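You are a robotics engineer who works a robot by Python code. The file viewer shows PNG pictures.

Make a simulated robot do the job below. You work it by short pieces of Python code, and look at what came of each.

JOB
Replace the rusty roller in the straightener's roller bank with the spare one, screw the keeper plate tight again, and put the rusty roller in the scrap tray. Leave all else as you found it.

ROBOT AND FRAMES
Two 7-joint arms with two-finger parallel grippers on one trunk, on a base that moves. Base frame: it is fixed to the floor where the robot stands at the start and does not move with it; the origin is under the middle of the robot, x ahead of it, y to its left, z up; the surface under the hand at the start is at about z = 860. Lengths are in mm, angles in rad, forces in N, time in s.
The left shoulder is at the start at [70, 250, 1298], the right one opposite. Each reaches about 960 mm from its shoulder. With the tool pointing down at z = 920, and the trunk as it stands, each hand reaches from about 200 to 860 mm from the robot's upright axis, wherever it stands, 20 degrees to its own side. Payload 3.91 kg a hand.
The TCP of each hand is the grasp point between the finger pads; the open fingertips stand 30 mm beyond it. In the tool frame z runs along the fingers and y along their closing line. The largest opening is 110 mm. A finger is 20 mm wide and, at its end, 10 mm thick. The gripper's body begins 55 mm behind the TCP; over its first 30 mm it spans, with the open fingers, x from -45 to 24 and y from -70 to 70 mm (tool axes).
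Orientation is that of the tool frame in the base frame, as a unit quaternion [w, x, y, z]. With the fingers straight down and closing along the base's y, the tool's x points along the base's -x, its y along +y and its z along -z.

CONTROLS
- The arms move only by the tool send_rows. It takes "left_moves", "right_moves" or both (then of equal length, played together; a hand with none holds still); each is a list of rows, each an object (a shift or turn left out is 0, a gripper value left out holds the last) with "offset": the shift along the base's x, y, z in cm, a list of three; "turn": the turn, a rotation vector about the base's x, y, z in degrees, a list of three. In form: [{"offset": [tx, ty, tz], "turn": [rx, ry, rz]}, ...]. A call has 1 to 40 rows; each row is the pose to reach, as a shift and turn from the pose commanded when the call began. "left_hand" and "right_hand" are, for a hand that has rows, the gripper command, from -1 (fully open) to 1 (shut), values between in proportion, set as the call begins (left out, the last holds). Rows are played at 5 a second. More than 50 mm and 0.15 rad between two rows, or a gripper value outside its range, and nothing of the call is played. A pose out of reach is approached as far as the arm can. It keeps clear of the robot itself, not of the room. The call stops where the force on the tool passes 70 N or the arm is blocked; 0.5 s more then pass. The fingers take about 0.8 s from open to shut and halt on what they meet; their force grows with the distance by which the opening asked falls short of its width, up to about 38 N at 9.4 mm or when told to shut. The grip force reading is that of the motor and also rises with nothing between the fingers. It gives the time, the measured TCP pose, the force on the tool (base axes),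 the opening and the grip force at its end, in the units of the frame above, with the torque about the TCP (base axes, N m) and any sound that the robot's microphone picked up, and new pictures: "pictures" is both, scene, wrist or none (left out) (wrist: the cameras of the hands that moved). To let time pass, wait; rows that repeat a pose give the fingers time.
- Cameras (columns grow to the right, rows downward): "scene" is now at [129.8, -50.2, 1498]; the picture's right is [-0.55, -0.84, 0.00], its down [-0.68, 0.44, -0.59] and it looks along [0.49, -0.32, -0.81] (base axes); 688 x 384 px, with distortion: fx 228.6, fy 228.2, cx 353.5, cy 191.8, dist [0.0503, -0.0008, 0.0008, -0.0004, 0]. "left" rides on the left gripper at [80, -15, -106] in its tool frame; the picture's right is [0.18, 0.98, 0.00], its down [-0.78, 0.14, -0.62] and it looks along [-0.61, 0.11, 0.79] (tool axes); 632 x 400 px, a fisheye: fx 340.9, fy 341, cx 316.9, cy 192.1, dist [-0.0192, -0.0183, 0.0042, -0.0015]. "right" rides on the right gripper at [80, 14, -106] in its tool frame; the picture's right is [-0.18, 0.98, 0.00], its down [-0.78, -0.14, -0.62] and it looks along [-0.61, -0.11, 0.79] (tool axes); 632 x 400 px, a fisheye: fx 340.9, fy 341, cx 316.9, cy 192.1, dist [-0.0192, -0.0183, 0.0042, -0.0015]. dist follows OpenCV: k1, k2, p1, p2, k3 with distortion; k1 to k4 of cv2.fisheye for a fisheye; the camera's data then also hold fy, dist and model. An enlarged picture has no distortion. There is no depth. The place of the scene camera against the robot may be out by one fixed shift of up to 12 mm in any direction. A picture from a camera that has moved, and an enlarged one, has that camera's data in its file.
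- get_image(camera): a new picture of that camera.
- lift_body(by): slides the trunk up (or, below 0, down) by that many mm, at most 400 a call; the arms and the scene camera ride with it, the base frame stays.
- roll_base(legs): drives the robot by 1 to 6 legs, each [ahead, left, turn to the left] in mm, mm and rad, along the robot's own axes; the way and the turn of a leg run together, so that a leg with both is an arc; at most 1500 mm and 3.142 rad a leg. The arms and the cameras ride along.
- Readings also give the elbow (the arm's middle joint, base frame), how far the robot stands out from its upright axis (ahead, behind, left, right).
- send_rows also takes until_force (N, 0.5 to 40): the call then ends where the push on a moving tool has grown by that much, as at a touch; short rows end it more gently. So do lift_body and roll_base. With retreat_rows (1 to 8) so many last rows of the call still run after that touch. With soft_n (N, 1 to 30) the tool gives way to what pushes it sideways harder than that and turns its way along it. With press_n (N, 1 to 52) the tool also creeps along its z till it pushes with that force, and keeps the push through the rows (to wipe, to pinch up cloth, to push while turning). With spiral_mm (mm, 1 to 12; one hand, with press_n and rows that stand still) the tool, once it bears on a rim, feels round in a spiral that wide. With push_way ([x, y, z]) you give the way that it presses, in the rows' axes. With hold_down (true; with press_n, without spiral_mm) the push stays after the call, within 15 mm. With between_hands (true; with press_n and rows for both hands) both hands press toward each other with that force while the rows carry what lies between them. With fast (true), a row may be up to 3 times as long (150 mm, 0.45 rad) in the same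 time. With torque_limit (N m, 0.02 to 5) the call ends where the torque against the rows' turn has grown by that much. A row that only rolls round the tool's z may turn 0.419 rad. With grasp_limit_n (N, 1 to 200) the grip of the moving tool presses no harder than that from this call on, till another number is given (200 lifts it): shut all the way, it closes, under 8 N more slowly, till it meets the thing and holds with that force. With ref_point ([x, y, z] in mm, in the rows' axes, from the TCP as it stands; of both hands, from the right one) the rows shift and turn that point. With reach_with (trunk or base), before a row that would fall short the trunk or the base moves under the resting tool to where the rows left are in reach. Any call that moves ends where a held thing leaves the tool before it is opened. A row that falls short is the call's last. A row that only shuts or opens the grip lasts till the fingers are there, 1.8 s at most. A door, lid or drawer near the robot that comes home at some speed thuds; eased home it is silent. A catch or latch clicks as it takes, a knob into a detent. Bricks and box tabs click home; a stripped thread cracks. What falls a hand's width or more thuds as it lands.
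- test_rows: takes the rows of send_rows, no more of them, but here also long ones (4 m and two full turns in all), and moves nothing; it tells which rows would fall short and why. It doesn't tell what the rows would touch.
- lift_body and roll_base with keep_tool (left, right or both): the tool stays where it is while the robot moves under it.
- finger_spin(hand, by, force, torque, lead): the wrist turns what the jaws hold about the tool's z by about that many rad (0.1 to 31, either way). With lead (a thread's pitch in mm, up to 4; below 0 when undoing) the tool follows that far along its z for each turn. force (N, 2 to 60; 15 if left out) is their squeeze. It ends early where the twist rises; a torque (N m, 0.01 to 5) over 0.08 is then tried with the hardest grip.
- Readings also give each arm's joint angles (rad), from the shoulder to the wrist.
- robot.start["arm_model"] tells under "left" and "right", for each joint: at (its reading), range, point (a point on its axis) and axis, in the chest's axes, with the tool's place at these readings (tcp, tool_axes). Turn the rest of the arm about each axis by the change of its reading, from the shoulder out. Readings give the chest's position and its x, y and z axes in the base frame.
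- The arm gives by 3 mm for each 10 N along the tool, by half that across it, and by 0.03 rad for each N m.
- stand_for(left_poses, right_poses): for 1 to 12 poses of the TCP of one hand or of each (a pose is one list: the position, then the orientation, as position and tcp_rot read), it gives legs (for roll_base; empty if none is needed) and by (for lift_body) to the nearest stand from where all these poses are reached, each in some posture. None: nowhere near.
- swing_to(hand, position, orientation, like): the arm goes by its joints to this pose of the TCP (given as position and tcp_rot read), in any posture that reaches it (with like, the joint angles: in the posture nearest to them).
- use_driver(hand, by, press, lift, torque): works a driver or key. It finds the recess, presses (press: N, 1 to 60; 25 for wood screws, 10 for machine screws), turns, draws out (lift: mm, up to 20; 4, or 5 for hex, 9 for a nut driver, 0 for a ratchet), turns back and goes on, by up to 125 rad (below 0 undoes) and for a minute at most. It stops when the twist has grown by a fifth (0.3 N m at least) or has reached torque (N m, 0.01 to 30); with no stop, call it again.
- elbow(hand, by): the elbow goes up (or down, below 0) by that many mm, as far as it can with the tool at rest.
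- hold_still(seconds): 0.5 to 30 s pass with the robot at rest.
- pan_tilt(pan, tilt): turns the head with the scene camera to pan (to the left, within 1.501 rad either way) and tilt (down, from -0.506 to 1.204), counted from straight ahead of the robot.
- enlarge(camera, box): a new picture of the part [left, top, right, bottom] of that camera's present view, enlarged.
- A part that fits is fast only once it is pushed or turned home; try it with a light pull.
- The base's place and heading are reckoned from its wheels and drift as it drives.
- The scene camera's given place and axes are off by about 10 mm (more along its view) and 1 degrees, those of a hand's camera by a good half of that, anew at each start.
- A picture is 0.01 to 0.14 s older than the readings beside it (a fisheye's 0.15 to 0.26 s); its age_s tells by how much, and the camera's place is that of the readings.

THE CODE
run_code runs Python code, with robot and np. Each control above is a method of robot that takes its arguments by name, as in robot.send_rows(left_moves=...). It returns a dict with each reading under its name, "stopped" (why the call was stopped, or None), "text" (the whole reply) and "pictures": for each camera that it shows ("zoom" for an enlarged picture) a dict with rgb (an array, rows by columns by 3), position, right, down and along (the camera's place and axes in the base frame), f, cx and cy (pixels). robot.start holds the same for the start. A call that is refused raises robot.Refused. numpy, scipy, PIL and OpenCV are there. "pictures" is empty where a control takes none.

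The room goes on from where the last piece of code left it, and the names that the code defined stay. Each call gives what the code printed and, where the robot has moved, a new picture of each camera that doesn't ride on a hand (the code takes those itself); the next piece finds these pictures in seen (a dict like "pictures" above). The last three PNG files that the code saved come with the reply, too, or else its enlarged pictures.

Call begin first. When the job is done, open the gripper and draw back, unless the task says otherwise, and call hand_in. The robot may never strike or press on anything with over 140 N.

Request:
begin()

```text
The code runs in /workdir/runs/start0.
time_s: 0.0
left_position: [488.6, 107.4, 1032.4]
left_tcp_rot: [-0.001, 0.0, 1.0, 0.001]
left_ft_force: [-1.1, 0.1, -0.3]
left_moment: [0.04, -0.01, 0.01]
left_gripper_width: 109.9
left_grasp_force: 0.2
left_joint angles: [0.873, 0.48, -0.953, 2.016, 1.075, -2.012, 1.227]
left_elbow: [354.3, 419.3, 1076.6]
right_position: [423.5, -270.1, 1099.9]
right_tcp_rot: [0.0, 0.0, 1.0, 0.001]
right_ft_force: [0.3, 0.0, 1.1]
right_moment: [0.01, -0.01, -0.02]
right_gripper_width: 110.1
right_grasp_force: 0.1
right_joint angles: [0.869, 0.981, -0.773, 2.309, -1.735, 1.948, -1.997]
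right_elbow: [255.3, -577.2, 1159.5]
trunk travel left (down, up): [-733.0, 207.0]
robot x, y, heading: [2.7, 0.9, 0.001]
stands out: [540.0, 290.0, 501.0, 657.0]
chest position: [4.6, -0.9, 1297.7]
chest axes: [[1.0, 0.0, -0.0034], [0.0, 1.0, 0.0007], [0.0034, -0.0007, 1.0]]
head pan, tilt: [-0.581, 0.939]
at 0 s; pictures: scene
```

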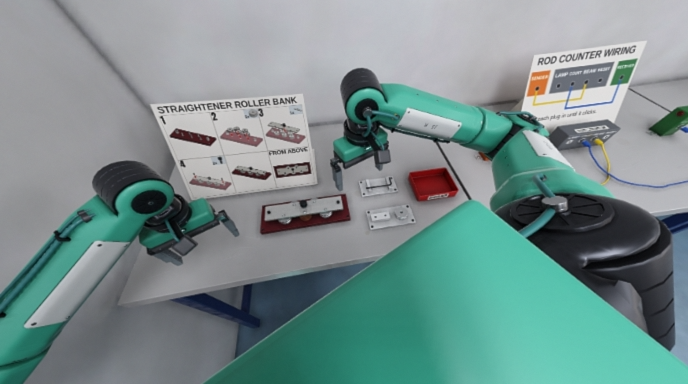

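```python
from PIL import Image
import cv2
def save(p,name):
    Image.fromarray(np.asarray(p['rgb']).astype(np.uint8)).save(name)
print(robot.start.keys())
print(robot.start['arm_model'])
r=robot.enlarge(camera='scene',box=[145,85,325,205]); save(r['pictures']['zoom'],'a.png')
r=robot.enlarge(camera='scene',box=[250,160,470,250]); save(r['pictures']['zoom'],'b.png')
print(r['text'])
r=robot.get_image(camera='right'); save(r['pictures']['right'],'c.png')
print({k:v for k,v in r['pictures']['right'].items() if k!='rgb'})
```

```text
dict_keys(['stopped', 'text', 'time_s', 'left_position', 'left_tcp_rot', 'left_ft_force', 'left_moment', 'left_gripper_width', 'left_grasp_force', 'left_joint angles', 'left_elbow', 'right_position', 'right_tcp_rot', 'right_ft_force', 'right_moment', 'right_gripper_width', 'right_grasp_force', 'right_joint angles', 'right_elbow', 'trunk travel left (down, up)', 'robot x, y, heading', 'stands out', 'chest position', 'chest axes', 'head pan, tilt', 'pictures', 'arm_model'])
{'left': {'at': [0.87266, 0.47979, -0.95208, 2.01638, 1.07565, -2.01289, 1.22732], 'range': [[-1.15192, 2.96706], [-0.40143, 2.56563], [-2.56563, 2.56563], [0.03491, 2.51327], [-2.86234, 2.86234], [-2.00713, 2.00713], [-3.00197, 3.00197]], 'point': [[65.6, 175.3, 0.4], [65.6, 250.9, 0.4], [147.4, 306.3, -67.8], [351.4, 421.0, -222.8], [405.1, 322.3, -180.4], [481.1, 108.3, -72.1], [481.4, 108.2, -127.1]], 'axis': [[0.0, -1.0, 0.0007], [0.6402, 0.0006, 0.7682], [-0.6814, -0.4612, 0.5683], [-0.3159, -0.5151, -0.7968], [-0.3019, 0.8507, -0.4302], [-0.9416, -0.3368, -0.0052], [-0.0058, 0.0007, 1.0]], 'slides': [False, False, False, False, False, False, False], 'tcp': [482.2, 108.1, -262.1], 'tool_axes': [[-1.0, -0.0001, -0.0058], [-0.0001, 1.0, -0.0007], [0.0058, -0.0007, -1.0]]},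 'right': {'at': [0.86865, 0.98053, -0.77301, 2.3089, -1.73556, 1.94796, -1.99735], 'range': [[-1.15192, 2.96706], [-0.40143, 2.56563], [-2.56563, 2.56563], [0.03491, 2.51327], [-2.86234, 2.86234], [-2.00713, 2.00713], [-3.00197, 3.00197]], 'point': [[65.6, -173.5, 0.7], [65.6, -249.1, 0.7], [116.8, -348.8, -42.2], [254.2, -573.7, -138.8], [317.9, -480.5, -97.9], [414.1, -267.4, -4.9], [414.5, -267.5, -59.9]], 'axis': [[0.0, -1.0, 0.0007], [-0.6432, -0.0005, -0.7657], [0.4262, -0.831, -0.3574], [-0.0061, -0.3978, 0.9175], [0.3824, 0.8468, 0.3697], [-0.9105, 0.4135, -0.0056], [0.0057, -0.0008, -1.0]], 'slides': [False, False, False, False, False, False, False], 'tcp': [415.2, -267.6, -194.9], 'tool_axes': [[-1.0, -0.0002, -0.0057], [-0.0002, 1.0, -0.0008], [0.0057, -0.0008, -1.0]]}}
3.16 times; it has an f, cx and cy of its own
{'position': array([ 343.7, -254.4, 1205.4]), 'right': array([1.775e-01, 9.841e-01, 8.000e-04]), 'down': array([ 0.7745, -0.1403,  0.6168]), 'along': array([ 0.6072, -0.1089, -0.7871]), 'f': 340.9, 'cx': 316.9, 'cy': 192.1, 'fy': 341.0, 'dist': array([-0.0192, -0.0183,  0.0042, -0.0015]), 'model': 'fisheye', 'age_s': 0.193}
at 0 s; pictures: a.png, b.png, c.png
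```

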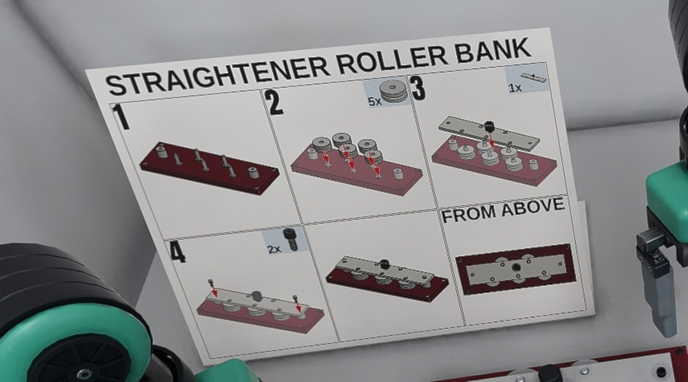

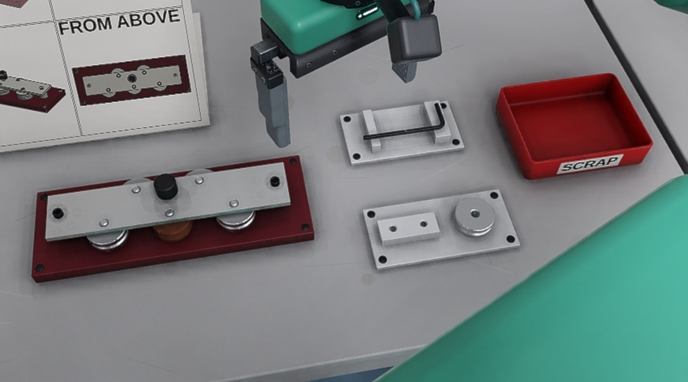

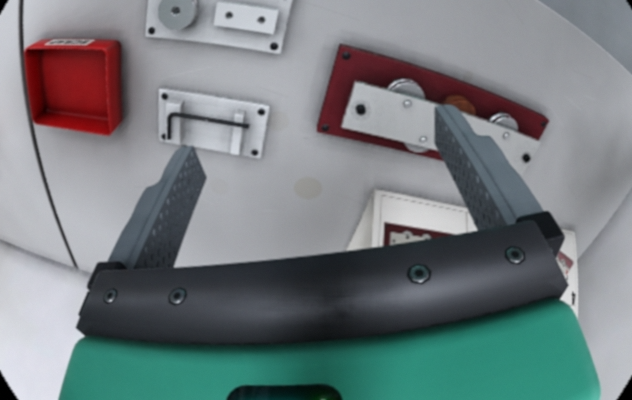

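```python
def zoom(cam,box,name=None):
    r=robot.enlarge(camera=cam,box=box); p=r['pictures']['zoom']
    if name: save(p,name)
    return p
def info(p): return {k:v for k,v in p.items() if k!='rgb'}
z1=zoom('right',[130,0,310,170],'a.png'); print(info(z1), z1['rgb'].shape)
z2=zoom('right',[305,30,565,190],'b.png')
r=robot.get_image(camera='left'); save(r['pictures']['left'],'c.png'); print(info(r['pictures']['left']))
```

```text
{'position': array([ 343.7, -254.4, 1205.4]), 'right': array([1.775e-01, 9.841e-01, 8.000e-04]), 'down': array([ 0.7745, -0.1403,  0.6168]), 'along': array([ 0.6072, -0.1089, -0.7871]), 'f': 903.3, 'cx': 650.0, 'cy': 679.2, 'age_s': 0.193} (632, 632, 3)
{'position': array([ 409.2,   92.4, 1139. ]), 'right': array([-0.1782,  0.984 ,  0.0018]), 'down': array([0.7759, 0.1394, 0.6153]), 'along': array([ 0.6052,  0.1112, -0.7883]), 'f': 340.9, 'cx': 316.9, 'cy': 192.1, 'fy': 341.0, 'dist': array([-0.0192, -0.0183,  0.0042, -0.0015]), 'model': 'fisheye', 'age_s': 0.226}
at 0 s; pictures: a.png, b.png, c.png
```

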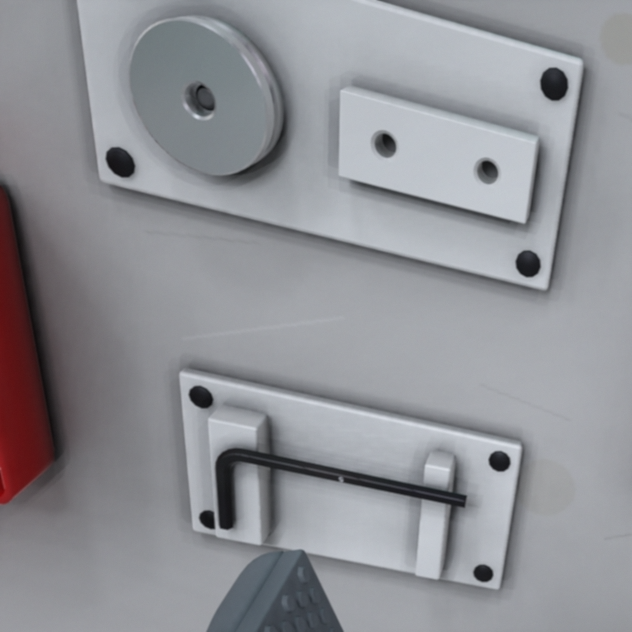

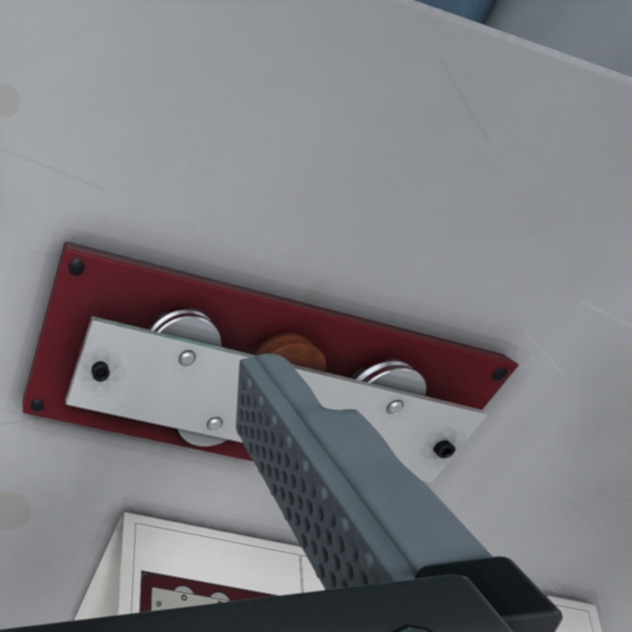

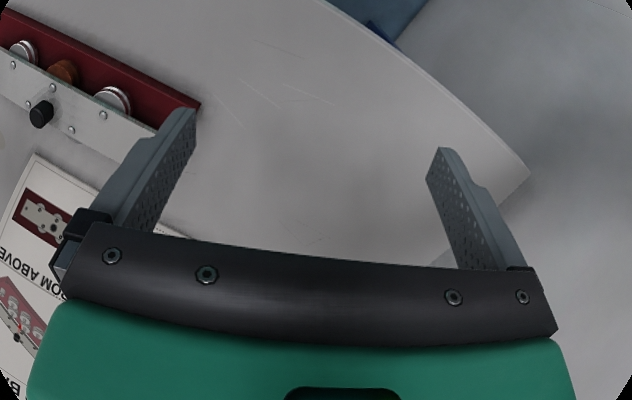

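```python
s1=zoom('scene',[155,100,270,165],'a.png')
s2=zoom('scene',[170,140,320,200],'b.png')
s3=zoom('scene',[350,170,460,235],'c.png')
print(info(s3))
```

```text
{'position': array([ 129.8,  -50.2, 1498. ]), 'right': array([-0.5495, -0.8355,  0.0013]), 'down': array([-0.676 ,  0.4438, -0.5883]), 'along': array([ 0.4909, -0.3241, -0.8087]), 'f': 1345.0, 'cx': 44.3, 'cy': 128.3, 'age_s': 0.039}
at 0 s; pictures: a.png, b.png, c.png
```

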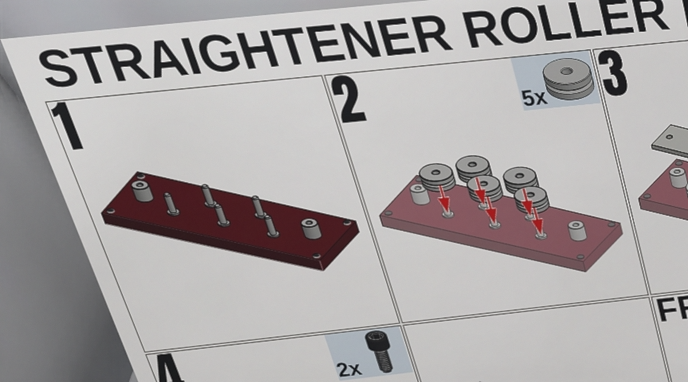

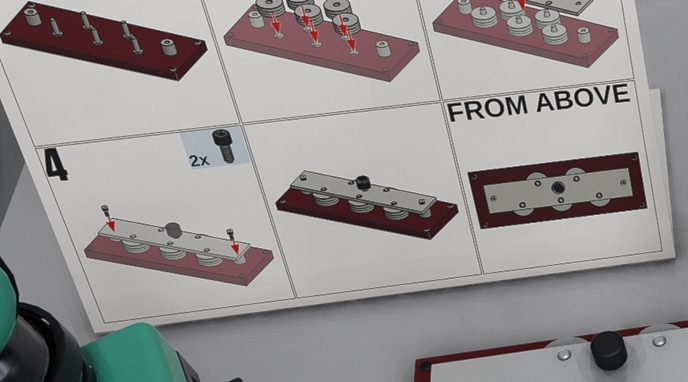

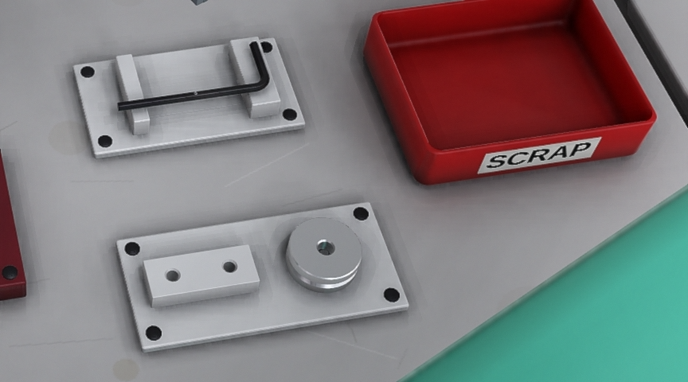

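```python
from scipy.spatial.transform import Rotation as Rot
np.set_printoptions(precision=2,suppress=True,linewidth=150)
def camR(p): return np.array([p['right'],p['down'],p['along']],float).T
def ray_cam(p,uv):
    uv=np.array(uv,float).reshape(-1,1,2)
    K=np.array([[p['f'],0,p['cx']],[0,p.get('fy',p['f']),p['cy']],[0,0,1.]])
    if 'dist' in p and p.get('model')=='fisheye':
        xy=cv2.fisheye.undistortPoints(uv,K,np.array(p['dist'],float)).reshape(-1,2)
    elif 'dist' in p:
        xy=cv2.undistortPoints(uv,K,np.array(p['dist'],float)).reshape(-1,2)
    else:
        xy=(uv.reshape(-1,2)-[p['cx'],p['cy']])/p['f']
    d=np.c_[xy,np.ones(len(xy))]
    return d/np.linalg.norm(d,axis=1,keepdims=True)
def ray(p,uv): return ray_cam(p,uv)@camR(p).T
def onz(p,uv,z):
    d=ray(p,uv); o=np.array(p['position'],float)
    return (o+d*((z-o[2])/d[:,2])[:,None]).squeeze()
def proj(p,X):
    X=np.array(X,float).reshape(-1,3); c=(X-np.array(p['position']))@camR(p)
    K=np.array([[p['f'],0,p['cx']],[0,p.get('fy',p['f']),p['cy']],[0,0,1.]])
    if 'dist' in p and p.get('model')=='fisheye':
        uv,_=cv2.fisheye.projectPoints(c.reshape(-1,1,3),np.zeros(3),np.zeros(3),K,np.array(p['dist'],float))
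    elif 'dist' in p:
        uv,_=cv2.projectPoints(c.reshape(-1,1,3),np.zeros(3),np.zeros(3),K,np.array(p['dist'],float))
    else:
        uv=c[:,:2]/c[:,2:]*p['f']+[p['cx'],p['cy']]
    return uv.reshape(-1,2).squeeze()
def tri(obs):
    A=np.zeros((3,3));b=np.zeros(3)
    for p,uv in obs:
        d=ray(p,uv)[0];M=np.eye(3)-np.outer(d,d);A+=M;b+=M@np.array(p['position'])
    X=np.linalg.solve(A,b)
    res=[np.linalg.norm(np.cross(X-np.array(p['position']),ray(p,uv)[0])) for p,uv in obs]
    return X,np.array(res)
print('spare',tri([(z1,(200,98)),(s3,(326,246))]))
print('hole1',tri([(z1,(384,143)),(s3,(230,267))]))
print('hole2',tri([(z1,(486,170)),(s3,(173,275))]))
print('key tip',tri([(z1,(465,501)),(s3,(119,106))]))
print('key dot',tri([(z1,(341,479)),(s3,(196,93))]))
print('key corner',tri([(z1,(228,458)),(s3,(264,84))]))
print('key short',tri([(z1,(227,527)),(s3,(254,43))]))
s4=zoom('scene',[250,180,365,245],'a.png')
s0=robot.get_image(camera='scene')['pictures']['scene']
print('card',onz(s0,[(191,199),(318,184)],860))
print('tray',onz(s0,[(415,203),(458,196)],860))
```

```text
spare (array([ 350.86, -380.37,  895.27]), array([6.95, 6.95]))
hole1 (array([ 374.12, -338.34,  875.95]), array([6.81, 6.81]))
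hole2 (array([ 388.22, -310.87,  870.81]), array([6.21, 6.21]))
key tip (array([ 521.39, -369.5 ,  827.72]), array([4.55, 4.55]))
key dot (array([ 489.23, -405.5 ,  854.45]), array([6.93, 6.93]))
key corner (array([ 455.93, -424.59,  891.04]), array([7.76, 7.76]))
key short (array([ 475.17, -429.33,  905.84]), array([7.37, 7.37]))
card [[ 786.27  157.09  860.  ]
 [ 614.44 -219.8   860.  ]]
tray [[ 366.5  -451.42  860.  ]
 [ 308.97 -591.25  860.  ]]
at 0 s; pictures: a.png
```

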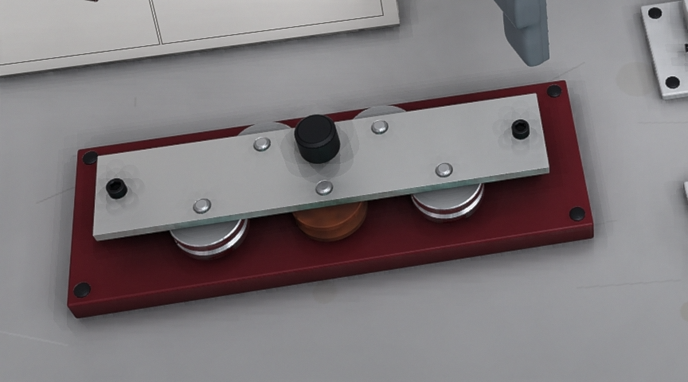

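```python
print('bank corners',onz(s4,[(78,150),(566,80),(594,222),(67,305)],875))
print('screws',onz(s4,[(116,185),(521,127)],908), onz(z2,[(444,450),(100,371)],908))
print('knob',onz(s4,[(316,130)],925))
print('key',onz(z1,[(465,501),(341,479),(228,458),(227,527)],885))
print('spare',onz(z1,[(200,98),(384,143),(486,170)],882))
print('card top rays',ray(s0,[(150,104),(303,94)]))
r=robot.pan_tilt(pan=-0.3,tilt=0.9)
print(r['text'])
```

```text
bank corners [[ 622.8   -25.41  875.  ]
 [ 516.01 -274.05  875.  ]
 [ 429.79 -237.25  875.  ]
 [ 536.12   12.3   875.  ]]
screws [[ 565.7   -35.41  908.  ]
 [ 482.83 -226.25  908.  ]] [[ 568.18  -41.4   908.  ]
 [ 482.46 -236.57  908.  ]]
knob [ 528.38 -132.95  925.  ]
key [[ 491.06 -354.08  885.  ]
 [ 473.66 -398.1   885.  ]
 [ 457.93 -436.8   885.  ]
 [ 485.17 -450.69  885.  ]]
spare [[ 349.28 -393.35  882.  ]
 [ 370.39 -342.83  882.  ]
 [ 383.13 -313.81  882.  ]]
card top rays [[ 0.89  0.16 -0.43]
 [ 0.81 -0.3  -0.5 ]]
time_s: 1.2
left_position: [488.9, 107.2, 1032.7]
left_tcp_rot: [-0.001, 0.0, 1.0, 0.001]
left_ft_force: [-0.1, 0.3, -1.0]
left_moment: [0.0, 0.01, -0.03]
left_gripper_width: 109.9
left_grasp_force: 0.0
left_joint angles: [0.874, 0.478, -0.953, 2.014, 1.077, -2.014, 1.227]
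left_elbow: [357.9, 422.0, 1076.5]
right_position: [423.8, -270.3, 1099.9]
right_tcp_rot: [0.0, 0.0, 1.0, 0.001]
right_ft_force: [0.6, 0.1, 0.4]
right_moment: [0.0, 0.03, 0.0]
right_gripper_width: 110.1
right_grasp_force: 0.1
right_joint angles: [0.869, 0.981, -0.773, 2.307, -1.735, 1.948, -1.998]
right_elbow: [255.3, -577.2, 1159.5]
trunk travel left (down, up): [-733.0, 207.0]
robot x, y, heading: [2.7, 0.9, 0.001]
stands out: [541.0, 290.0, 500.0, 657.0]
chest position: [4.6, -0.9, 1297.7]
chest axes: [[1.0, 0.0, -0.0034], [0.0, 1.0, 0.0007], [0.0034, -0.0007, 1.0]]
head pan, tilt: [-0.3, 0.901]
at 1 s; pictures: scene
```

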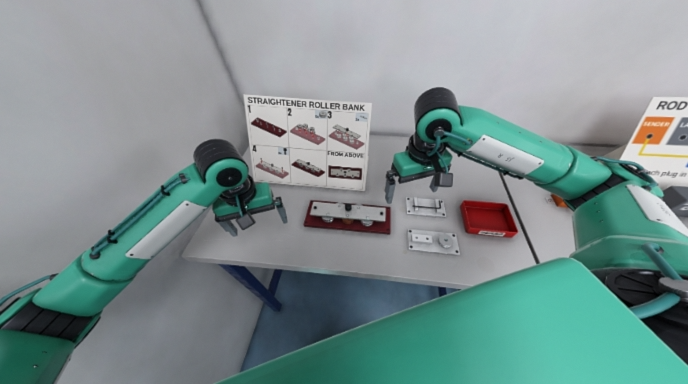

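```python
print(r['right_position'],r['right_tcp_rot'])
ST={'r':r}
def q2R(q): return Rot.from_quat([q[1],q[2],q[3],q[0]]).as_matrix()
def R2q(R):
    q=Rot.from_matrix(R).as_quat(); return [float(q[3]),float(q[0]),float(q[1]),float(q[2])]
def upd(r):
    if 'right_position' in r: ST['r']=r
    return r
def pose(h):
    r=ST['r']; return np.array(r[h+'_position'],float),q2R(r[h+'_tcp_rot'])
RD=np.diag([-1.,1,-1])
def Rz(a): return Rot.from_euler('z',a,degrees=True).as_matrix()
def Rax(ax,a): ax=np.array(ax,float); return Rot.from_rotvec(ax/np.linalg.norm(ax)*np.radians(a)).as_matrix()
def down(yaw): return Rz(yaw)@RD
def mkrows(dp,rv,step=30,astep=6,n=None,hold=0):
    dp=np.array(dp,float); rv=np.array(rv,float)
    if n is None: n=int(max(1,np.ceil(np.linalg.norm(dp)/step),np.ceil(np.linalg.norm(rv)/astep)))
    rows=[{'offset':[float(x) for x in dp*(i+1)/n/10],'turn':[float(x) for x in rv*(i+1)/n]} for i in range(n)]
    return rows+[rows[-1]]*hold
def delta(h,P,R):
    p0,R0=pose(h)
    dp=np.zeros(3) if P is None else np.array(P,float)-p0
    rv=np.zeros(3) if R is None else np.degrees(Rot.from_matrix(R@R0.T).as_rotvec())
    return dp,rv
def brief(r,h):
    print(h,'t',r['time_s'],'pos',np.array(r[h+'_position']),'q',r[h+'_tcp_rot'],'F',r[h+'_ft_force'],'M',r[h+'_moment'],'w',r[h+'_gripper_width'],'g',r[h+'_grasp_force'],'stop',r['stopped'])
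    for l in r['text'].split('\n'):
        if not any(l.startswith(k) for k in ('time_s','left_','right_','trunk travel','robot x','stands out','chest','head pan')): print('   >',l)
def rel(h,dp=(0,0,0),rv=(0,0,0),grip=None,step=30,astep=6,n=None,hold=0,quiet=False,**kw):
    a={h+'_moves':mkrows(dp,rv,step,astep,n,hold)}
    if grip is not None: a[h+'_hand']=float(grip)
    r=upd(robot.send_rows(**a,**kw))
    if not quiet or r['stopped']: brief(r,h)
    return r
def goto(h,P=None,R=None,**kw):
    dp,rv=delta(h,P,R); return rel(h,dp,rv,**kw)
def test(h,P,R):
    dp,rv=delta(h,P,R)
    return robot.test_rows(**{h+'_moves':mkrows(dp,rv,n=8)})['text']
def W(w): return 1-2*w/110.
YAW=-23.5
for P in [(566,-38,940),(483,-233,940),(349,-393,910),(390,-530,950)]:
    print('right',P,test('right',P,down(YAW)))
print('key',test('right',(474,-398,910),down(YAW-90)))
for P in [(566,-38,1000),(483,-233,1000)]:
    for y in (-80,-23,30):
        print('left',P,y,test('left',P,down(y)))
```

```text
[423.8, -270.3, 1099.9] [0.0, 0.0, 1.0, 0.001]
right (566, -38, 940) every row is in reach
right (483, -233, 940) every row is in reach
right (349, -393, 910) every row is in reach
right (390, -530, 950) every row is in reach
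key every row is in reach
left (566, -38, 1000) -80 every row is in reach
left (566, -38, 1000) -23 every row is in reach
left (566, -38, 1000) 30 every row is in reach
left (483, -233, 1000) -80 left hand would fall short: row 8 (row 8: the arm would meet the other arm; short by 42.0 mm and 0.175 rad; the last pose is in reach with the trunk moved by 100.0 mm; with reach_with the robot looks for a place from which the rows are in reach)
left (483, -233, 1000) -23 left hand would fall short: row 8 (row 8: the arm would meet the other arm; short by 45.0 mm and 0.052 rad; the last pose is in reach with the trunk moved by 100.0 mm; with reach_with the robot looks for a place from which the rows are in reach)
left (483, -233, 1000) 30 left hand would fall short: row 8 (row 8: the arm would meet the other arm; short by 46.0 mm and 0.07 rad; the last pose is in reach with the trunk moved by 100.0 mm; with reach_with the robot looks for a place from which the rows are in reach)
at 1 s; pictures: scene
```

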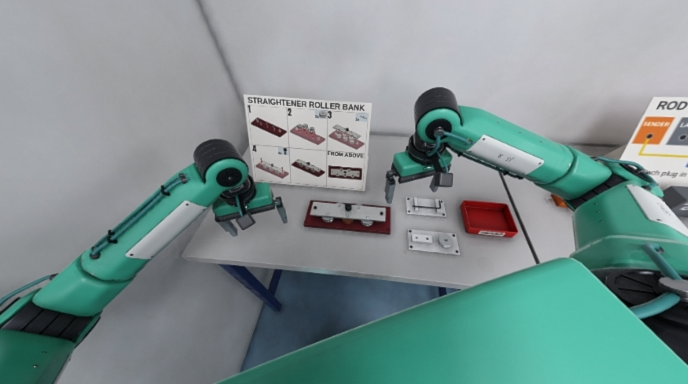

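```python
VIEWS={}
def snap(h,name,wait=0.5):
    r=upd(robot.hold_still(seconds=wait))
    p=robot.get_image(camera=h)['pictures'][h]
    p['tcp']=pose(h); p['hand']=h
    VIEWS[name]=p
    return p
def mosaic(ps,name,cols=2):
    ims=[np.asarray(p['rgb'] if isinstance(p,dict) else p).astype(np.uint8) for p in ps]
    H=max(i.shape[0] for i in ims);Wd=max(i.shape[1] for i in ims)
    rows=(len(ims)+cols-1)//cols
    M=np.zeros((rows*H,cols*Wd,3),np.uint8)
    for k,i in enumerate(ims):
        M[(k//cols)*H:(k//cols)*H+i.shape[0],(k%cols)*Wd:(k%cols)*Wd+i.shape[1]]=i
    Image.fromarray(M).save(name)
ps=[]
for k,(P,y) in enumerate([((385,-365,1020),-23.5),((420,-380,990),-23.5),((440,-385,1000),-70),((420,-400,1000),-113.5)]):
    goto('right',P,down(y),quiet=True); ps.append(snap('right','r%d'%k)); print(pose('right')[0],ST['r']['right_joint angles'])
mosaic(ps,'a.png')
```

```text
[ 382.1 -363.7 1021.8] [0.684, 1.386, -0.904, 2.335, -1.822, 1.518, -1.833]
[ 420.5 -379.1  989.3] [0.67, 1.316, -0.927, 2.194, -1.881, 1.499, -1.906]
[ 439.8 -385.1  999.4] [0.661, 1.286, -0.86, 2.143, -1.855, 1.538, -1.145]
[ 418.6 -400.6 1000.3] [0.588, 1.363, -0.817, 2.185, -1.84, 1.491, -0.401]
at 10 s; pictures: scene, a.png
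```

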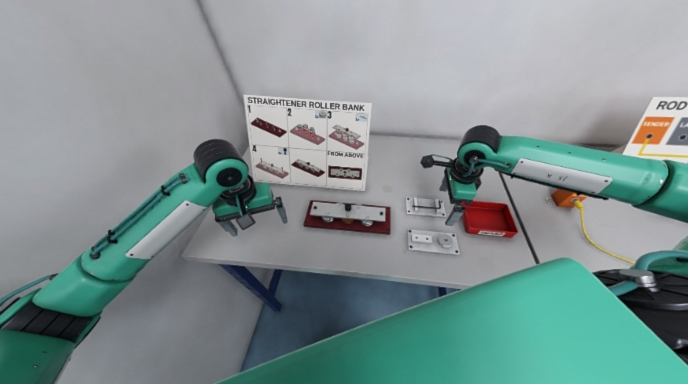

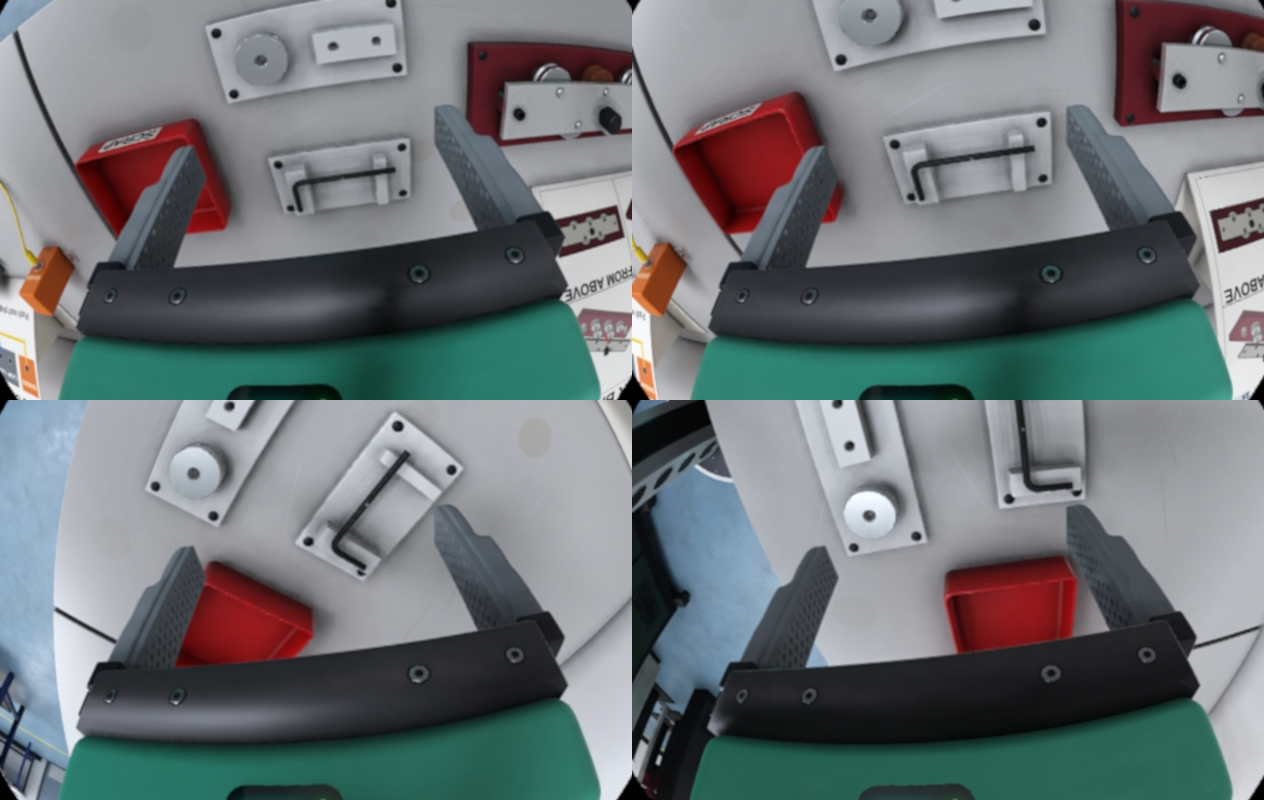

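```python
import time
V=VIEWS
obs={
'k1':[('r0',(278,163)),('r1',(894-632,143)),('r2',(308,541-400)),('r3',(1008-632,498-400))],
'k2':[('r0',(401,147)),('r1',(1041-632,121)),('r2',(398,426-400))],
'k3':[('r0',(402,192)),('r1',(1043-632,178)),('r2',(451,469-400))],
'k4':[('r0',(290,208)),('r1',(910-632,198)),('r2',(361,571-400)),('r3',(1077-632,492-400))],
's1':[('r0',(216,33)),('r2',(157,486-400)),('r3',(853-632,547-400))],
's2':[('r0',(234,93)),('r1',(841-632,59)),('r2',(213,516-400)),('r3',(917-632,537-400))],
's3':[('r0',(397,67)),('r1',(1035-632,23))],
'b1':[('r0',(482,55)),('r1',(1133-632,15))],
'spare':[('r0',(261,60)),('r1',(869-632,15)),('r2',(193,473-400)),('r3',(869-632,516-400))],
}
PT={}
for k,o in obs.items():
    X,res=tri([(V[n],uv) for n,uv in o]); PT[k]=X; print(k,X,res)
t=time.time()
z=zoom('right',[356,78,396,118],'a.png'); print(time.time()-t,info(z),z['rgb'].shape)
```

```text
k1 [ 445.61 -447.43  848.15] [1.07 3.17 1.08 4.24]
k2 [ 495.15 -337.21  848.99] [1.53 0.71 2.09]
k3 [ 549.84 -360.83  845.37] [1.12 1.34 2.09]
k4 [ 499.99 -473.04  846.2 ] [0.93 3.69 2.39 3.47]
s1 [ 312.64 -408.06  855.38] [3.28 0.66 3.8 ]
s2 [ 363.18 -433.33  852.58] [1.31 2.68 1.46 3.56]
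s3 [ 415.35 -306.06  868.09] [0.16 0.16]
b1 [ 446.64 -231.07  856.13] [0.49 0.49]
spare [ 350.85 -390.11  870.9 ] [1.66 3.06 1.41 3.96]
1.3537533283233643 {'position': array([ 464.3, -330.5, 1106.2]), 'right': array([ 0.83, -0.56,  0.  ]), 'down': array([-0.44, -0.66,  0.61]), 'along': array([-0.34, -0.51, -0.79]), 'f': 2357.6, 'cx': -112.9, 'cy': 996.8, 'age_s': 0.179} (632, 632, 3)
at 10 s; pictures: a.png
```

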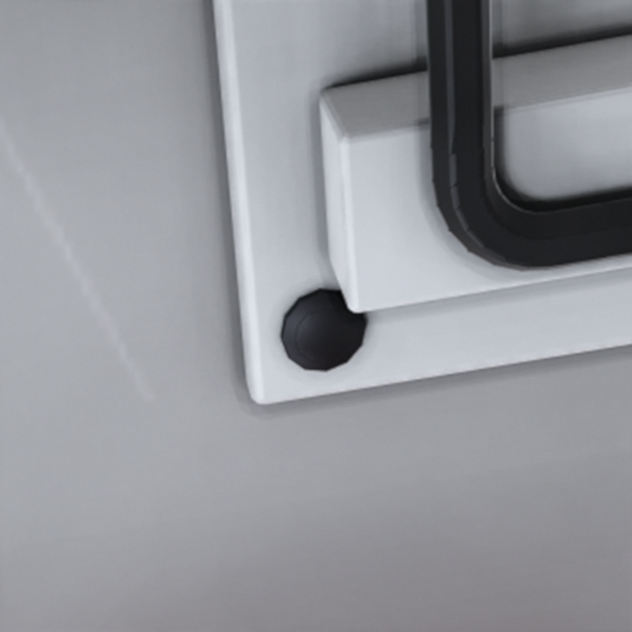

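```python
A=Rz(YAW)@np.array([1.,0,0]); L=Rz(YAW)@np.array([0,1.,0]); Z=np.array([0,0,1.])
plan=[((455,-335,1010),down(-113.5)),
      ((465,-350,1030),down(-150)),
      ((440,-345,990),Rax(A,-18)@down(-113.5)),
      ((400,-360,985),Rax(L,18)@down(-23.5)),
      ((370,-370,1000),Rax(A,18)@down(-23.5)),
      ((385,-385,1000),down(25)),
      ((340,-340,960),down(-23.5))]
ps=[]
for k,(P,R) in enumerate(plan):
    t=test('right',P,R)
    if 'every row' not in t: print(k,t); continue
    goto('right',P,R,quiet=True); ps.append(snap('right','r%d'%(k+4),1.0)); print(P,pose('right')[0],ST['r']['right_joint angles'])
mosaic(ps[:4],'a.png');mosaic(ps[4:],'b.png')
```

```text
(455, -335, 1010) [ 456.6 -335.5 1007.8] [0.702, 1.122, -0.84, 2.149, -1.906, 1.686, -0.288]
(465, -350, 1030) [ 465.4 -348.1 1030.7] [0.702, 1.124, -0.757, 2.124, -1.862, 1.737, 0.309]
(440, -345, 990) [ 440.4 -345.3  991.6] [0.929, 1.068, -1.173, 2.124, -1.967, 1.88, -0.175]
(400, -360, 985) [ 400.1 -360.8  986.1] [0.859, 1.278, -1.134, 2.087, -1.574, 1.564, -1.967]
(370, -370, 1000) [ 370.1 -370.8  997.9] [0.723, 1.613, -1.141, 2.323, -1.698, 0.958, -2.033]
(385, -385, 1000) [ 383.1 -384.2 1001. ] [0.78, 1.438, -1.08, 2.293, -1.84, 1.415, -2.724]
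(340, -340, 960) [ 340.  -337.6  959.4] [0.742, 1.379, -1.211, 2.407, -2.016, 1.388, -1.686]
at 31 s; pictures: scene, a.png, b.png
```

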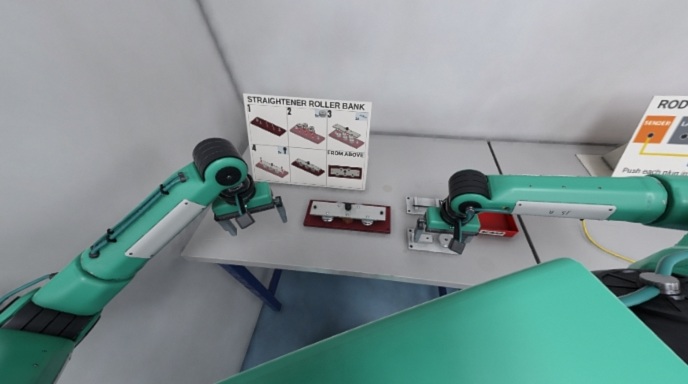

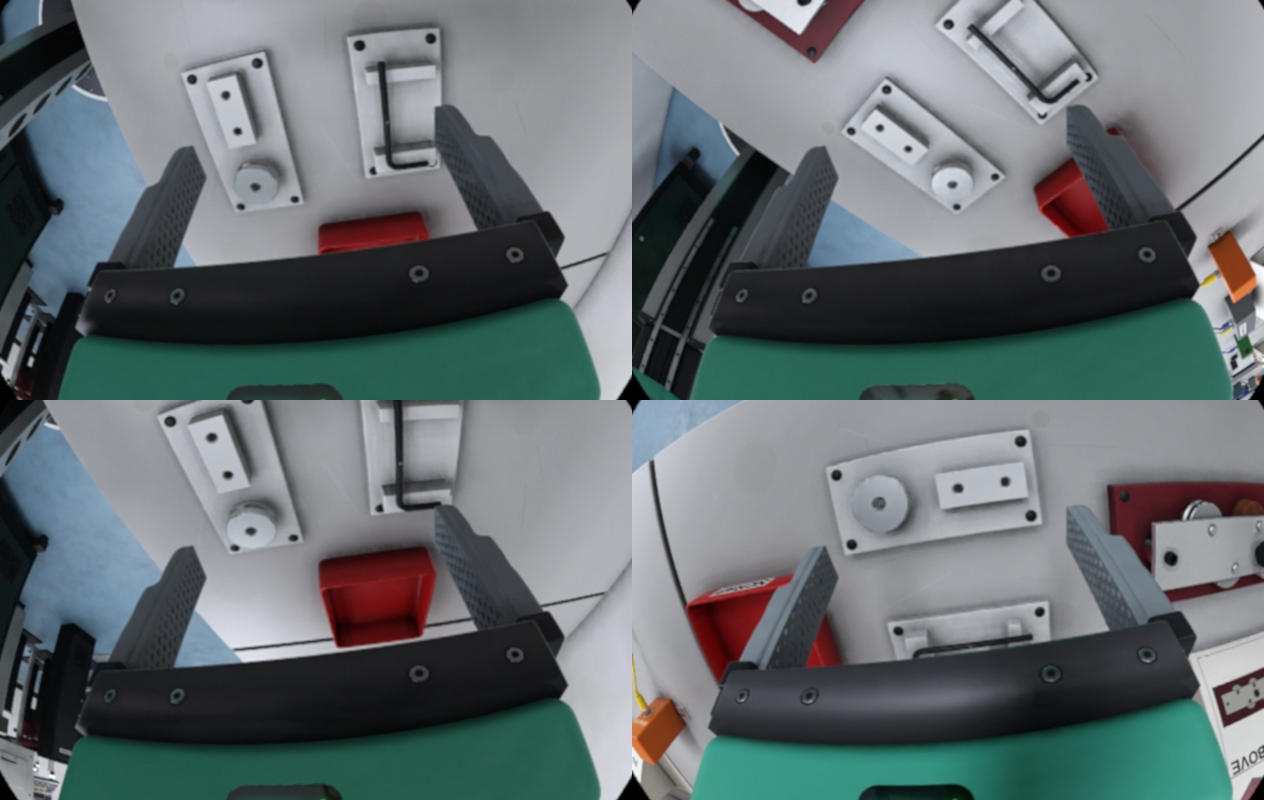

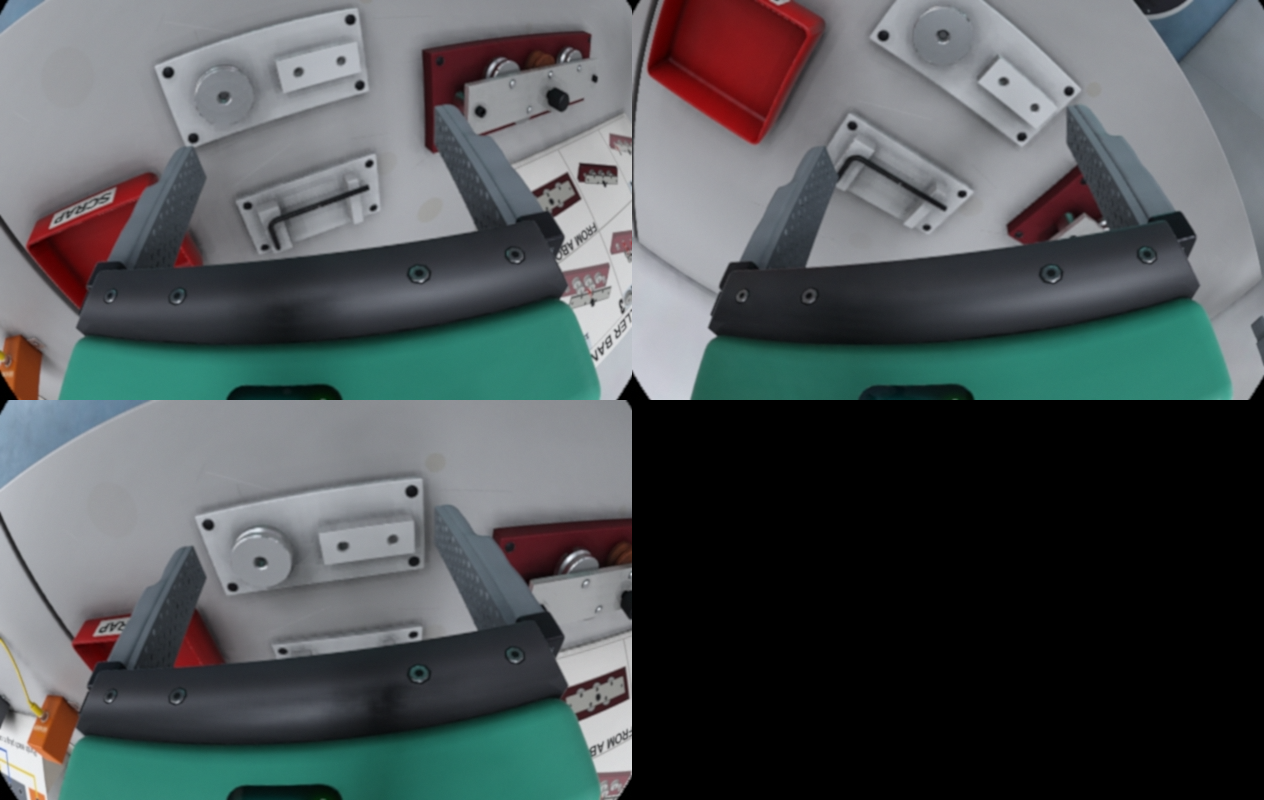

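```python
from scipy.optimize import least_squares
from scipy import ndimage as ndi
def cen(p,uv,rad=9):
    g=np.asarray(p['rgb']).astype(float).mean(2)
    u,v=int(round(uv[0])),int(round(uv[1]))
    y0,x0=max(0,v-rad),max(0,u-rad)
    s=g[y0:v+rad+1,x0:u+rad+1]
    lo=g[max(0,v-2):v+3,max(0,u-2):u+3].min(); hi=np.percentile(s,70)
    up=cv2.resize(s,None,fx=8,fy=8,interpolation=cv2.INTER_CUBIC)
    m=up<(lo+hi)/2
    lab,n=ndi.label(m)
    l=lab[(v-y0)*8+4,(u-x0)*8+4]
    if l==0: return None
    mm=ndi.binary_fill_holes(lab==l)
    if mm[0].any() or mm[-1].any() or mm[:,0].any() or mm[:,-1].any(): return None
    cy,cx=ndi.center_of_mass(mm)
    return np.array([x0+(cx+.5)/8-.5,y0+(cy+.5)/8-.5])
o2={
'k1':[('r4',(373,171)),('r5',(1041-632,116)),('r6',(376,508-400)),('r8',(247,206)),('r9',(852-632,125))],
'k2':[('r4',(360,45)),('r5',(949-632,24)),('r8',(369,163)),('r9',(962-632,193)),('r7',(1039-632,611-400))],
'k3':[('r4',(430,38)),('r8',(373,207)),('r9',(927-632,227))],
's1':[('r4',(240,207)),('r5',(956-632,207)),('r6',(234,548-400)),('r7',(836-632,475-400)),('r8',(168,72)),('r9',(883-632,35)),('r10',(208,524-400))],
's2':[('r4',(297,199)),('r5',(995-632,177)),('r6',(295,536-400)),('r7',(851-632,544-400)),('r8',(193,137)),('r10',(232,587-400))],
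's3':[('r4',(257,63)),('r5',(886-632,89)),('r7',(1030-632,516-400)),('r8',(360,85)),('r9',(1021-632,136)),('r10',(413,561-400))],
's4':[('r4',(192,79)),('r5',(852-632,131)),('r6',(170,421-400)),('r7',(1020-632,441-400)),('r8',(350,19)),('r9',(1070-632,91)),('r10',(411,491-400))],
'h1':[('r0',(333,45)),('r4',(237,131)),('r5',(908-632,148)),('r6',(227,475-400)),('r7',(958-632,488-400)),('r8',(298,71)),('r9',(1003-632,81)),('r10',(343,546-400)),('r3',(849-632,445-400))],
'h2':[('r0',(376,41)),('r4',(226,95)),('r5',(879-632,128)),('r6',(211,437-400)),('r7',(1005-632,481-400)),('r8',(341,60)),('r9',(1034-632,107)),('r10',(392,539-400))],
}
OB=[]
for d in (obs,o2):
    for k,o in d.items():
        if k in('spare','b1','k4'): continue
        for n,uv in o:
            c=cen(V[n],uv)
            if c is not None and np.linalg.norm(c-uv)<2.5: OB.append((k,n,c))
            else: print('skip',k,n,c)
CAL={'right':np.zeros(6),'left':np.zeros(6)}
def cor(p,c=None,h=None):
    if c is None: c=CAL[h or p['hand']]
    R=camR(p); q=dict(p); q['position']=np.array(p['position'])+R@c[:3]
    R2=R@Rot.from_rotvec(c[3:]).as_matrix(); q['right'],q['down'],q['along']=R2.T
    return q
def bundle(OB,fixed={},verbose=True):
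    ks=sorted({o[0] for o in OB}-set(fixed))
    X0=[tri([(V[n],uv) for k2,n,uv in OB if k2==k])[0] for k in ks]
    def f(x):
        P={k:x[6+3*i:9+3*i] for i,k in enumerate(ks)}; P.update(fixed)
        return np.concatenate([proj(cor(V[n],x[:6]),P[k])-uv for k,n,uv in OB])
    s=least_squares(f,np.r_[np.zeros(6),np.ravel(X0)],x_scale=np.r_[1,1,1,.003,.003,.003,np.ones(3*len(ks))],loss='soft_l1',f_scale=0.5)
    e=s.fun.reshape(-1,2)
    cov=np.linalg.inv(s.jac.T@s.jac)*e.var()
    if verbose:
        print('cal',s.x[:3],np.degrees(s.x[3:6]),'sd',np.sqrt(np.diag(cov))[:3],'rms',e.std())
        for i,k in enumerate(ks): print(k,s.x[6+3*i:9+3*i],np.sqrt(np.diag(cov))[6+3*i:9+3*i])
        for n in sorted({o[1] for o in OB}):
            ii=[i for i,o in enumerate(OB) if o[1]==n]; print(n,len(ii),e[ii].mean(0),e[ii].std(0))
    return s.x[:6],{k:s.x[6+3*i:9+3*i] for i,k in enumerate(ks)}
c,PT=bundle(OB); CAL['right']=c
```

```text
skip k1 r6 [379.26 108.05]
skip s2 r4 [294.46 198.97]
cal [4.21 1.99 3.86] [-1.  -0.3 -0.3] sd [9.89 8.39 7.52] rms 6.266919011486611
h1 [ 378.87 -342.43  879.53] [2.73 2.89 7.35]
h2 [ 391.58 -313.46  879.11] [3.41 3.07 8.03]
k1 [ 446.83 -443.31  869.73] [ 4.49  4.91 10.57]
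k2 [ 492.32 -340.05  868.45] [3.69 3.07 8.74]
k3 [ 541.37 -361.5   868.36] [ 6.09  4.34 10.51]
s1 [ 320.64 -410.33  868.78] [3.8  4.6  8.21]
s2 [ 369.76 -431.8   868.53] [2.96 4.04 8.12]
s3 [ 422.82 -309.71  868.42] [3.4  3.2  8.46]
s4 [ 373.55 -288.25  868.51] [3.71 3.46 7.91]
r0 8 [-0.82  0.24] [0.33 0.23]
r1 5 [-0.04 -0.24] [0.28 0.27]
r10 6 [0.22 0.2 ] [0.22 0.33]
r2 5 [-0.14 -0.46] [0.37 0.24]
r3 4 [1.54 0.38] [0.23 0.26]
r4 8 [-0.07  0.04] [0.53 0.3 ]
r5 8 [-0.13 -0.21] [0.19 0.31]
r6 5 [0.21 1.01] [0.47 0.35]
r7 7 [0.73 0.49] [0.18 0.51]
r8 9 [-0.08 -0.72] [0.35 0.32]
r9 8 [ 5.58 -7.4 ] [15.41 19.68]
at 31 s; pictures: none, as the robot has not moved
```

```python
OB=[('s2',n,uv) if (k=='s1' and n=='r9') else (k,n,uv) for k,n,uv in OB]
c,PT=bundle(OB); CAL['right']=c
for n in ['r0','r3','r6','r8']:
    p=V[n]; P,R=p['tcp']; print(n,R.T@(p['position']-P), np.degrees(Rot.from_matrix((R.T@camR(p))@(V['r1']['tcp'][1].T@camR(V['r1'])).T).as_rotvec()))
print(np.degrees(np.arctan2(*(PT['k2']-PT['k1'])[:2])),np.degrees(np.arctan2(*(PT['s3']-PT['s2'])[:2])))
```

```text
cal [4.   1.8  3.96] [-1.03 -0.26 -0.31] sd [0.89 0.77 0.7 ] rms 0.580534427937161
h1 [ 378.83 -342.46  879.42] [0.25 0.26 0.68]
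h2 [ 391.53 -313.48  879.01] [0.31 0.28 0.74]
k1 [ 446.81 -443.29  869.68] [0.41 0.45 0.96]
k2 [ 492.26 -340.03  868.37] [0.33 0.28 0.8 ]
k3 [ 541.31 -361.46  868.31] [0.57 0.4  0.98]
s1 [ 320.51 -410.28  868.7 ] [0.34 0.41 0.74]
s2 [ 369.75 -431.79  868.49] [0.27 0.33 0.74]
s3 [ 422.78 -309.73  868.32] [0.31 0.29 0.78]
s4 [ 373.49 -288.28  868.38] [0.34 0.32 0.73]
r0 8 [-0.8   0.19] [0.32 0.21]
r1 5 [ 0.01 -0.25] [0.25 0.26]
r10 6 [0.26 0.19] [0.23 0.34]
r2 5 [-0.14 -0.47] [0.3  0.28]
r3 4 [1.54 0.41] [0.17 0.27]
r4 8 [-0.07  0.06] [0.52 0.31]
r5 8 [-0.12 -0.18] [0.17 0.31]
r6 5 [0.2 1. ] [0.4  0.34]
r7 7 [0.76 0.49] [0.19 0.54]
r8 9 [-0.1  -0.76] [0.34 0.33]
r9 8 [-0.17 -0.  ] [0.31 0.13]
r0 [  78.84   17.31 -104.89] [ 0.25 -0.16  0.08]
r3 [  83.     13.91 -105.53] [ 0.22 -0.17 -0.03]
r6 [  80.11   14.53 -106.22] [ 0.27 -0.09  0.13]
r8 [  79.82   16.54 -106.74] [ 0.42 -0.08  0.06]
23.75683943154319 23.481276121691934
at 31 s; pictures: none, as the robot has not moved
```

```python
targets=[((385,-365,1020),down(-23.5)),((420,-380,990),down(-23.5)),((440,-385,1000),down(-70)),((420,-400,1000),down(-113.5))]+plan
mp,mR=np.array([423.8,-270.3,1099.9]),q2R([0,0,1,0.001])
cp,cR=mp.copy(),mR.copy()
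for k,(P,R) in enumerate(targets):
    cp=cp+np.array(P)-mp; cR=R@mR.T@cR
    p=V['r%d'%k]; p['cmd']=(cp.copy(),cR.copy()); mp,mR=p['tcp']
    print(k,'read-cmd',mp-cp,np.degrees(Rot.from_matrix(mR@cR.T).as_rotvec()),' cam-cmd',p['position']-(cp+cR@[80,14,-106]))
CMD={'right':[cp,cR]}
Mr=Rot.from_matrix([V['r%d'%k]['tcp'][1].T@camR(V['r%d'%k]) for k in range(11)]).mean().as_matrix()
tr=np.mean([V['r%d'%k]['tcp'][1].T@(V['r%d'%k]['position']-V['r%d'%k]['tcp'][0]) for k in range(11)],0)
print(Mr,tr)
V0=dict(V)
def withpose(p,P,R,t=tr,M=Mr):
    q=dict(p); q['position']=P+R@t; q['right'],q['down'],q['along']=(R@M).T; return q
for src in ('tcp','cmd'):
    for n in V0: V[n]=withpose(V0[n],*V0[n][src])
    print(src); bundle(OB)
V.update(V0)
```

```text
0 read-cmd [-2.9  1.3  1.8] [0.14 0.09 0.32]  cam-cmd [-0.62  3.26  0.9 ]
1 read-cmd [-2.4  2.2  1.1] [-0.34  0.07  0.03]  cam-cmd [-0.6   3.03  0.91]
2 read-cmd [-2.6  2.1  0.5] [0.01 0.16 0.07]  cam-cmd [-0.59  2.57  0.22]
3 read-cmd [-4.   1.5  0.8] [ 0.34 -0.02  0.  ]  cam-cmd [-2.92  3.66  0.75]
4 read-cmd [-2.4  1.  -1.4] [0.02 0.05 0.09]  cam-cmd [-2.57  0.8  -2.99]
5 read-cmd [-2.   2.9 -0.7] [ 0.24  0.2  -0.12]  cam-cmd [-1.07  1.36 -1.12]
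6 read-cmd [-1.6  2.6  0.9] [ 0.28  0.29 -0.18]  cam-cmd [-0.36  2.    1.25]
7 read-cmd [-1.5  1.8  2. ] [-0.13  0.    0.04]  cam-cmd [-1.45  3.44  0.27]
8 read-cmd [-1.4  1.  -0.1] [ 0.06 -0.05  0.01]  cam-cmd [-0.47  2.8   1.34]
9 read-cmd [-3.3  1.8  0.9] [0.03 0.24 0.08]  cam-cmd [-1.35  3.15  1.79]
10 read-cmd [-3.3  4.2  0.3] [-0.23  0.34 -0.18]  cam-cmd [-1.74  3.79 -0.58]
[[-0.18 -0.78 -0.61]
 [ 0.98 -0.14 -0.11]
 [ 0.   -0.61  0.79]] [  79.7    15.05 -105.54]
tcp
cal [-2.01  0.87  4.67] [-1.04  0.62  0.94] sd [0.92 0.87 0.8 ] rms 0.581650461119111
h1 [ 378.44 -343.28  876.09] [0.28 0.26 0.9 ]
h2 [ 391.78 -313.83  875.99] [0.3  0.31 0.9 ]
k1 [ 445.23 -445.49  865.99] [0.35 0.43 1.1 ]
k2 [ 492.54 -341.56  865.8 ] [0.45 0.34 1.15]
k3 [ 542.71 -363.9   864.82] [0.65 0.42 1.26]
s1 [ 318.9  -410.77  864.4 ] [0.43 0.43 1.04]
s2 [ 367.93 -432.9   864.8 ] [0.29 0.37 0.98]
s3 [ 423.22 -310.32  865.49] [0.31 0.31 0.94]
s4 [ 374.41 -287.96  865.13] [0.33 0.35 0.82]
r0 8 [0.38 0.15] [0.34 0.25]
r1 5 [0.1  0.15] [0.14 0.18]
r10 6 [-0.29  0.01] [0.15 0.4 ]
r2 5 [0.02 0.19] [0.3  0.11]
r3 4 [ 0.04 -0.97] [0.3  0.13]
r4 8 [-0.31  0.22] [0.15 0.27]
r5 8 [ 0.86 -0.61] [0.35 0.34]
r6 5 [-0.46  0.7 ] [0.47 0.27]
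r7 7 [ 0.47 -0.74] [0.19 0.46]
r8 9 [-1.01 -0.09] [0.37 0.3 ]
r9 8 [0.04 0.55] [0.25 0.31]
cmd
cal [-1.68  2.98  5.25] [-0.92  0.74 -0.04] sd [1.27 1.21 1.08] rms 0.7364979584888078
h1 [ 380.97 -346.36  879.55] [0.44 0.35 1.15]
h2 [ 393.47 -317.25  879.58] [0.47 0.47 1.13]
k1 [ 448.48 -446.42  870.05] [0.45 0.63 1.58]
k2 [ 493.39 -343.36  868.76] [0.73 0.41 1.54]
k3 [ 543.86 -364.8   866.75] [0.99 0.58 1.67]
s1 [ 323.35 -413.69  868.83] [0.66 0.54 1.22]
s2 [ 372.2  -434.93  868.77] [0.47 0.49 1.11]
s3 [ 424.27 -313.47  869.68] [0.45 0.48 1.17]
s4 [ 376.04 -292.22  869.06] [0.54 0.6  1.07]
r0 8 [0.3  0.54] [0.18 0.37]
r1 5 [0.13 0.47] [0.24 0.35]
r10 6 [-0.6  -0.99] [0.4  0.52]
r2 5 [ 0.23 -0.81] [0.26 0.18]
r3 4 [-0.59 -1.04] [0.14 0.24]
r4 8 [0.48 0.71] [0.62 0.54]
r5 8 [-0.3  -0.93] [0.33 0.35]
r6 5 [-0.26  0.68] [0.32 0.25]
r7 7 [-0.26  0.12] [0.51 0.32]
r8 9 [-0.16  1.15] [0.45 0.3 ]
r9 8 [ 0.55 -0.83] [0.39 0.31]
at 31 s; pictures: none, as the robot has not moved
```

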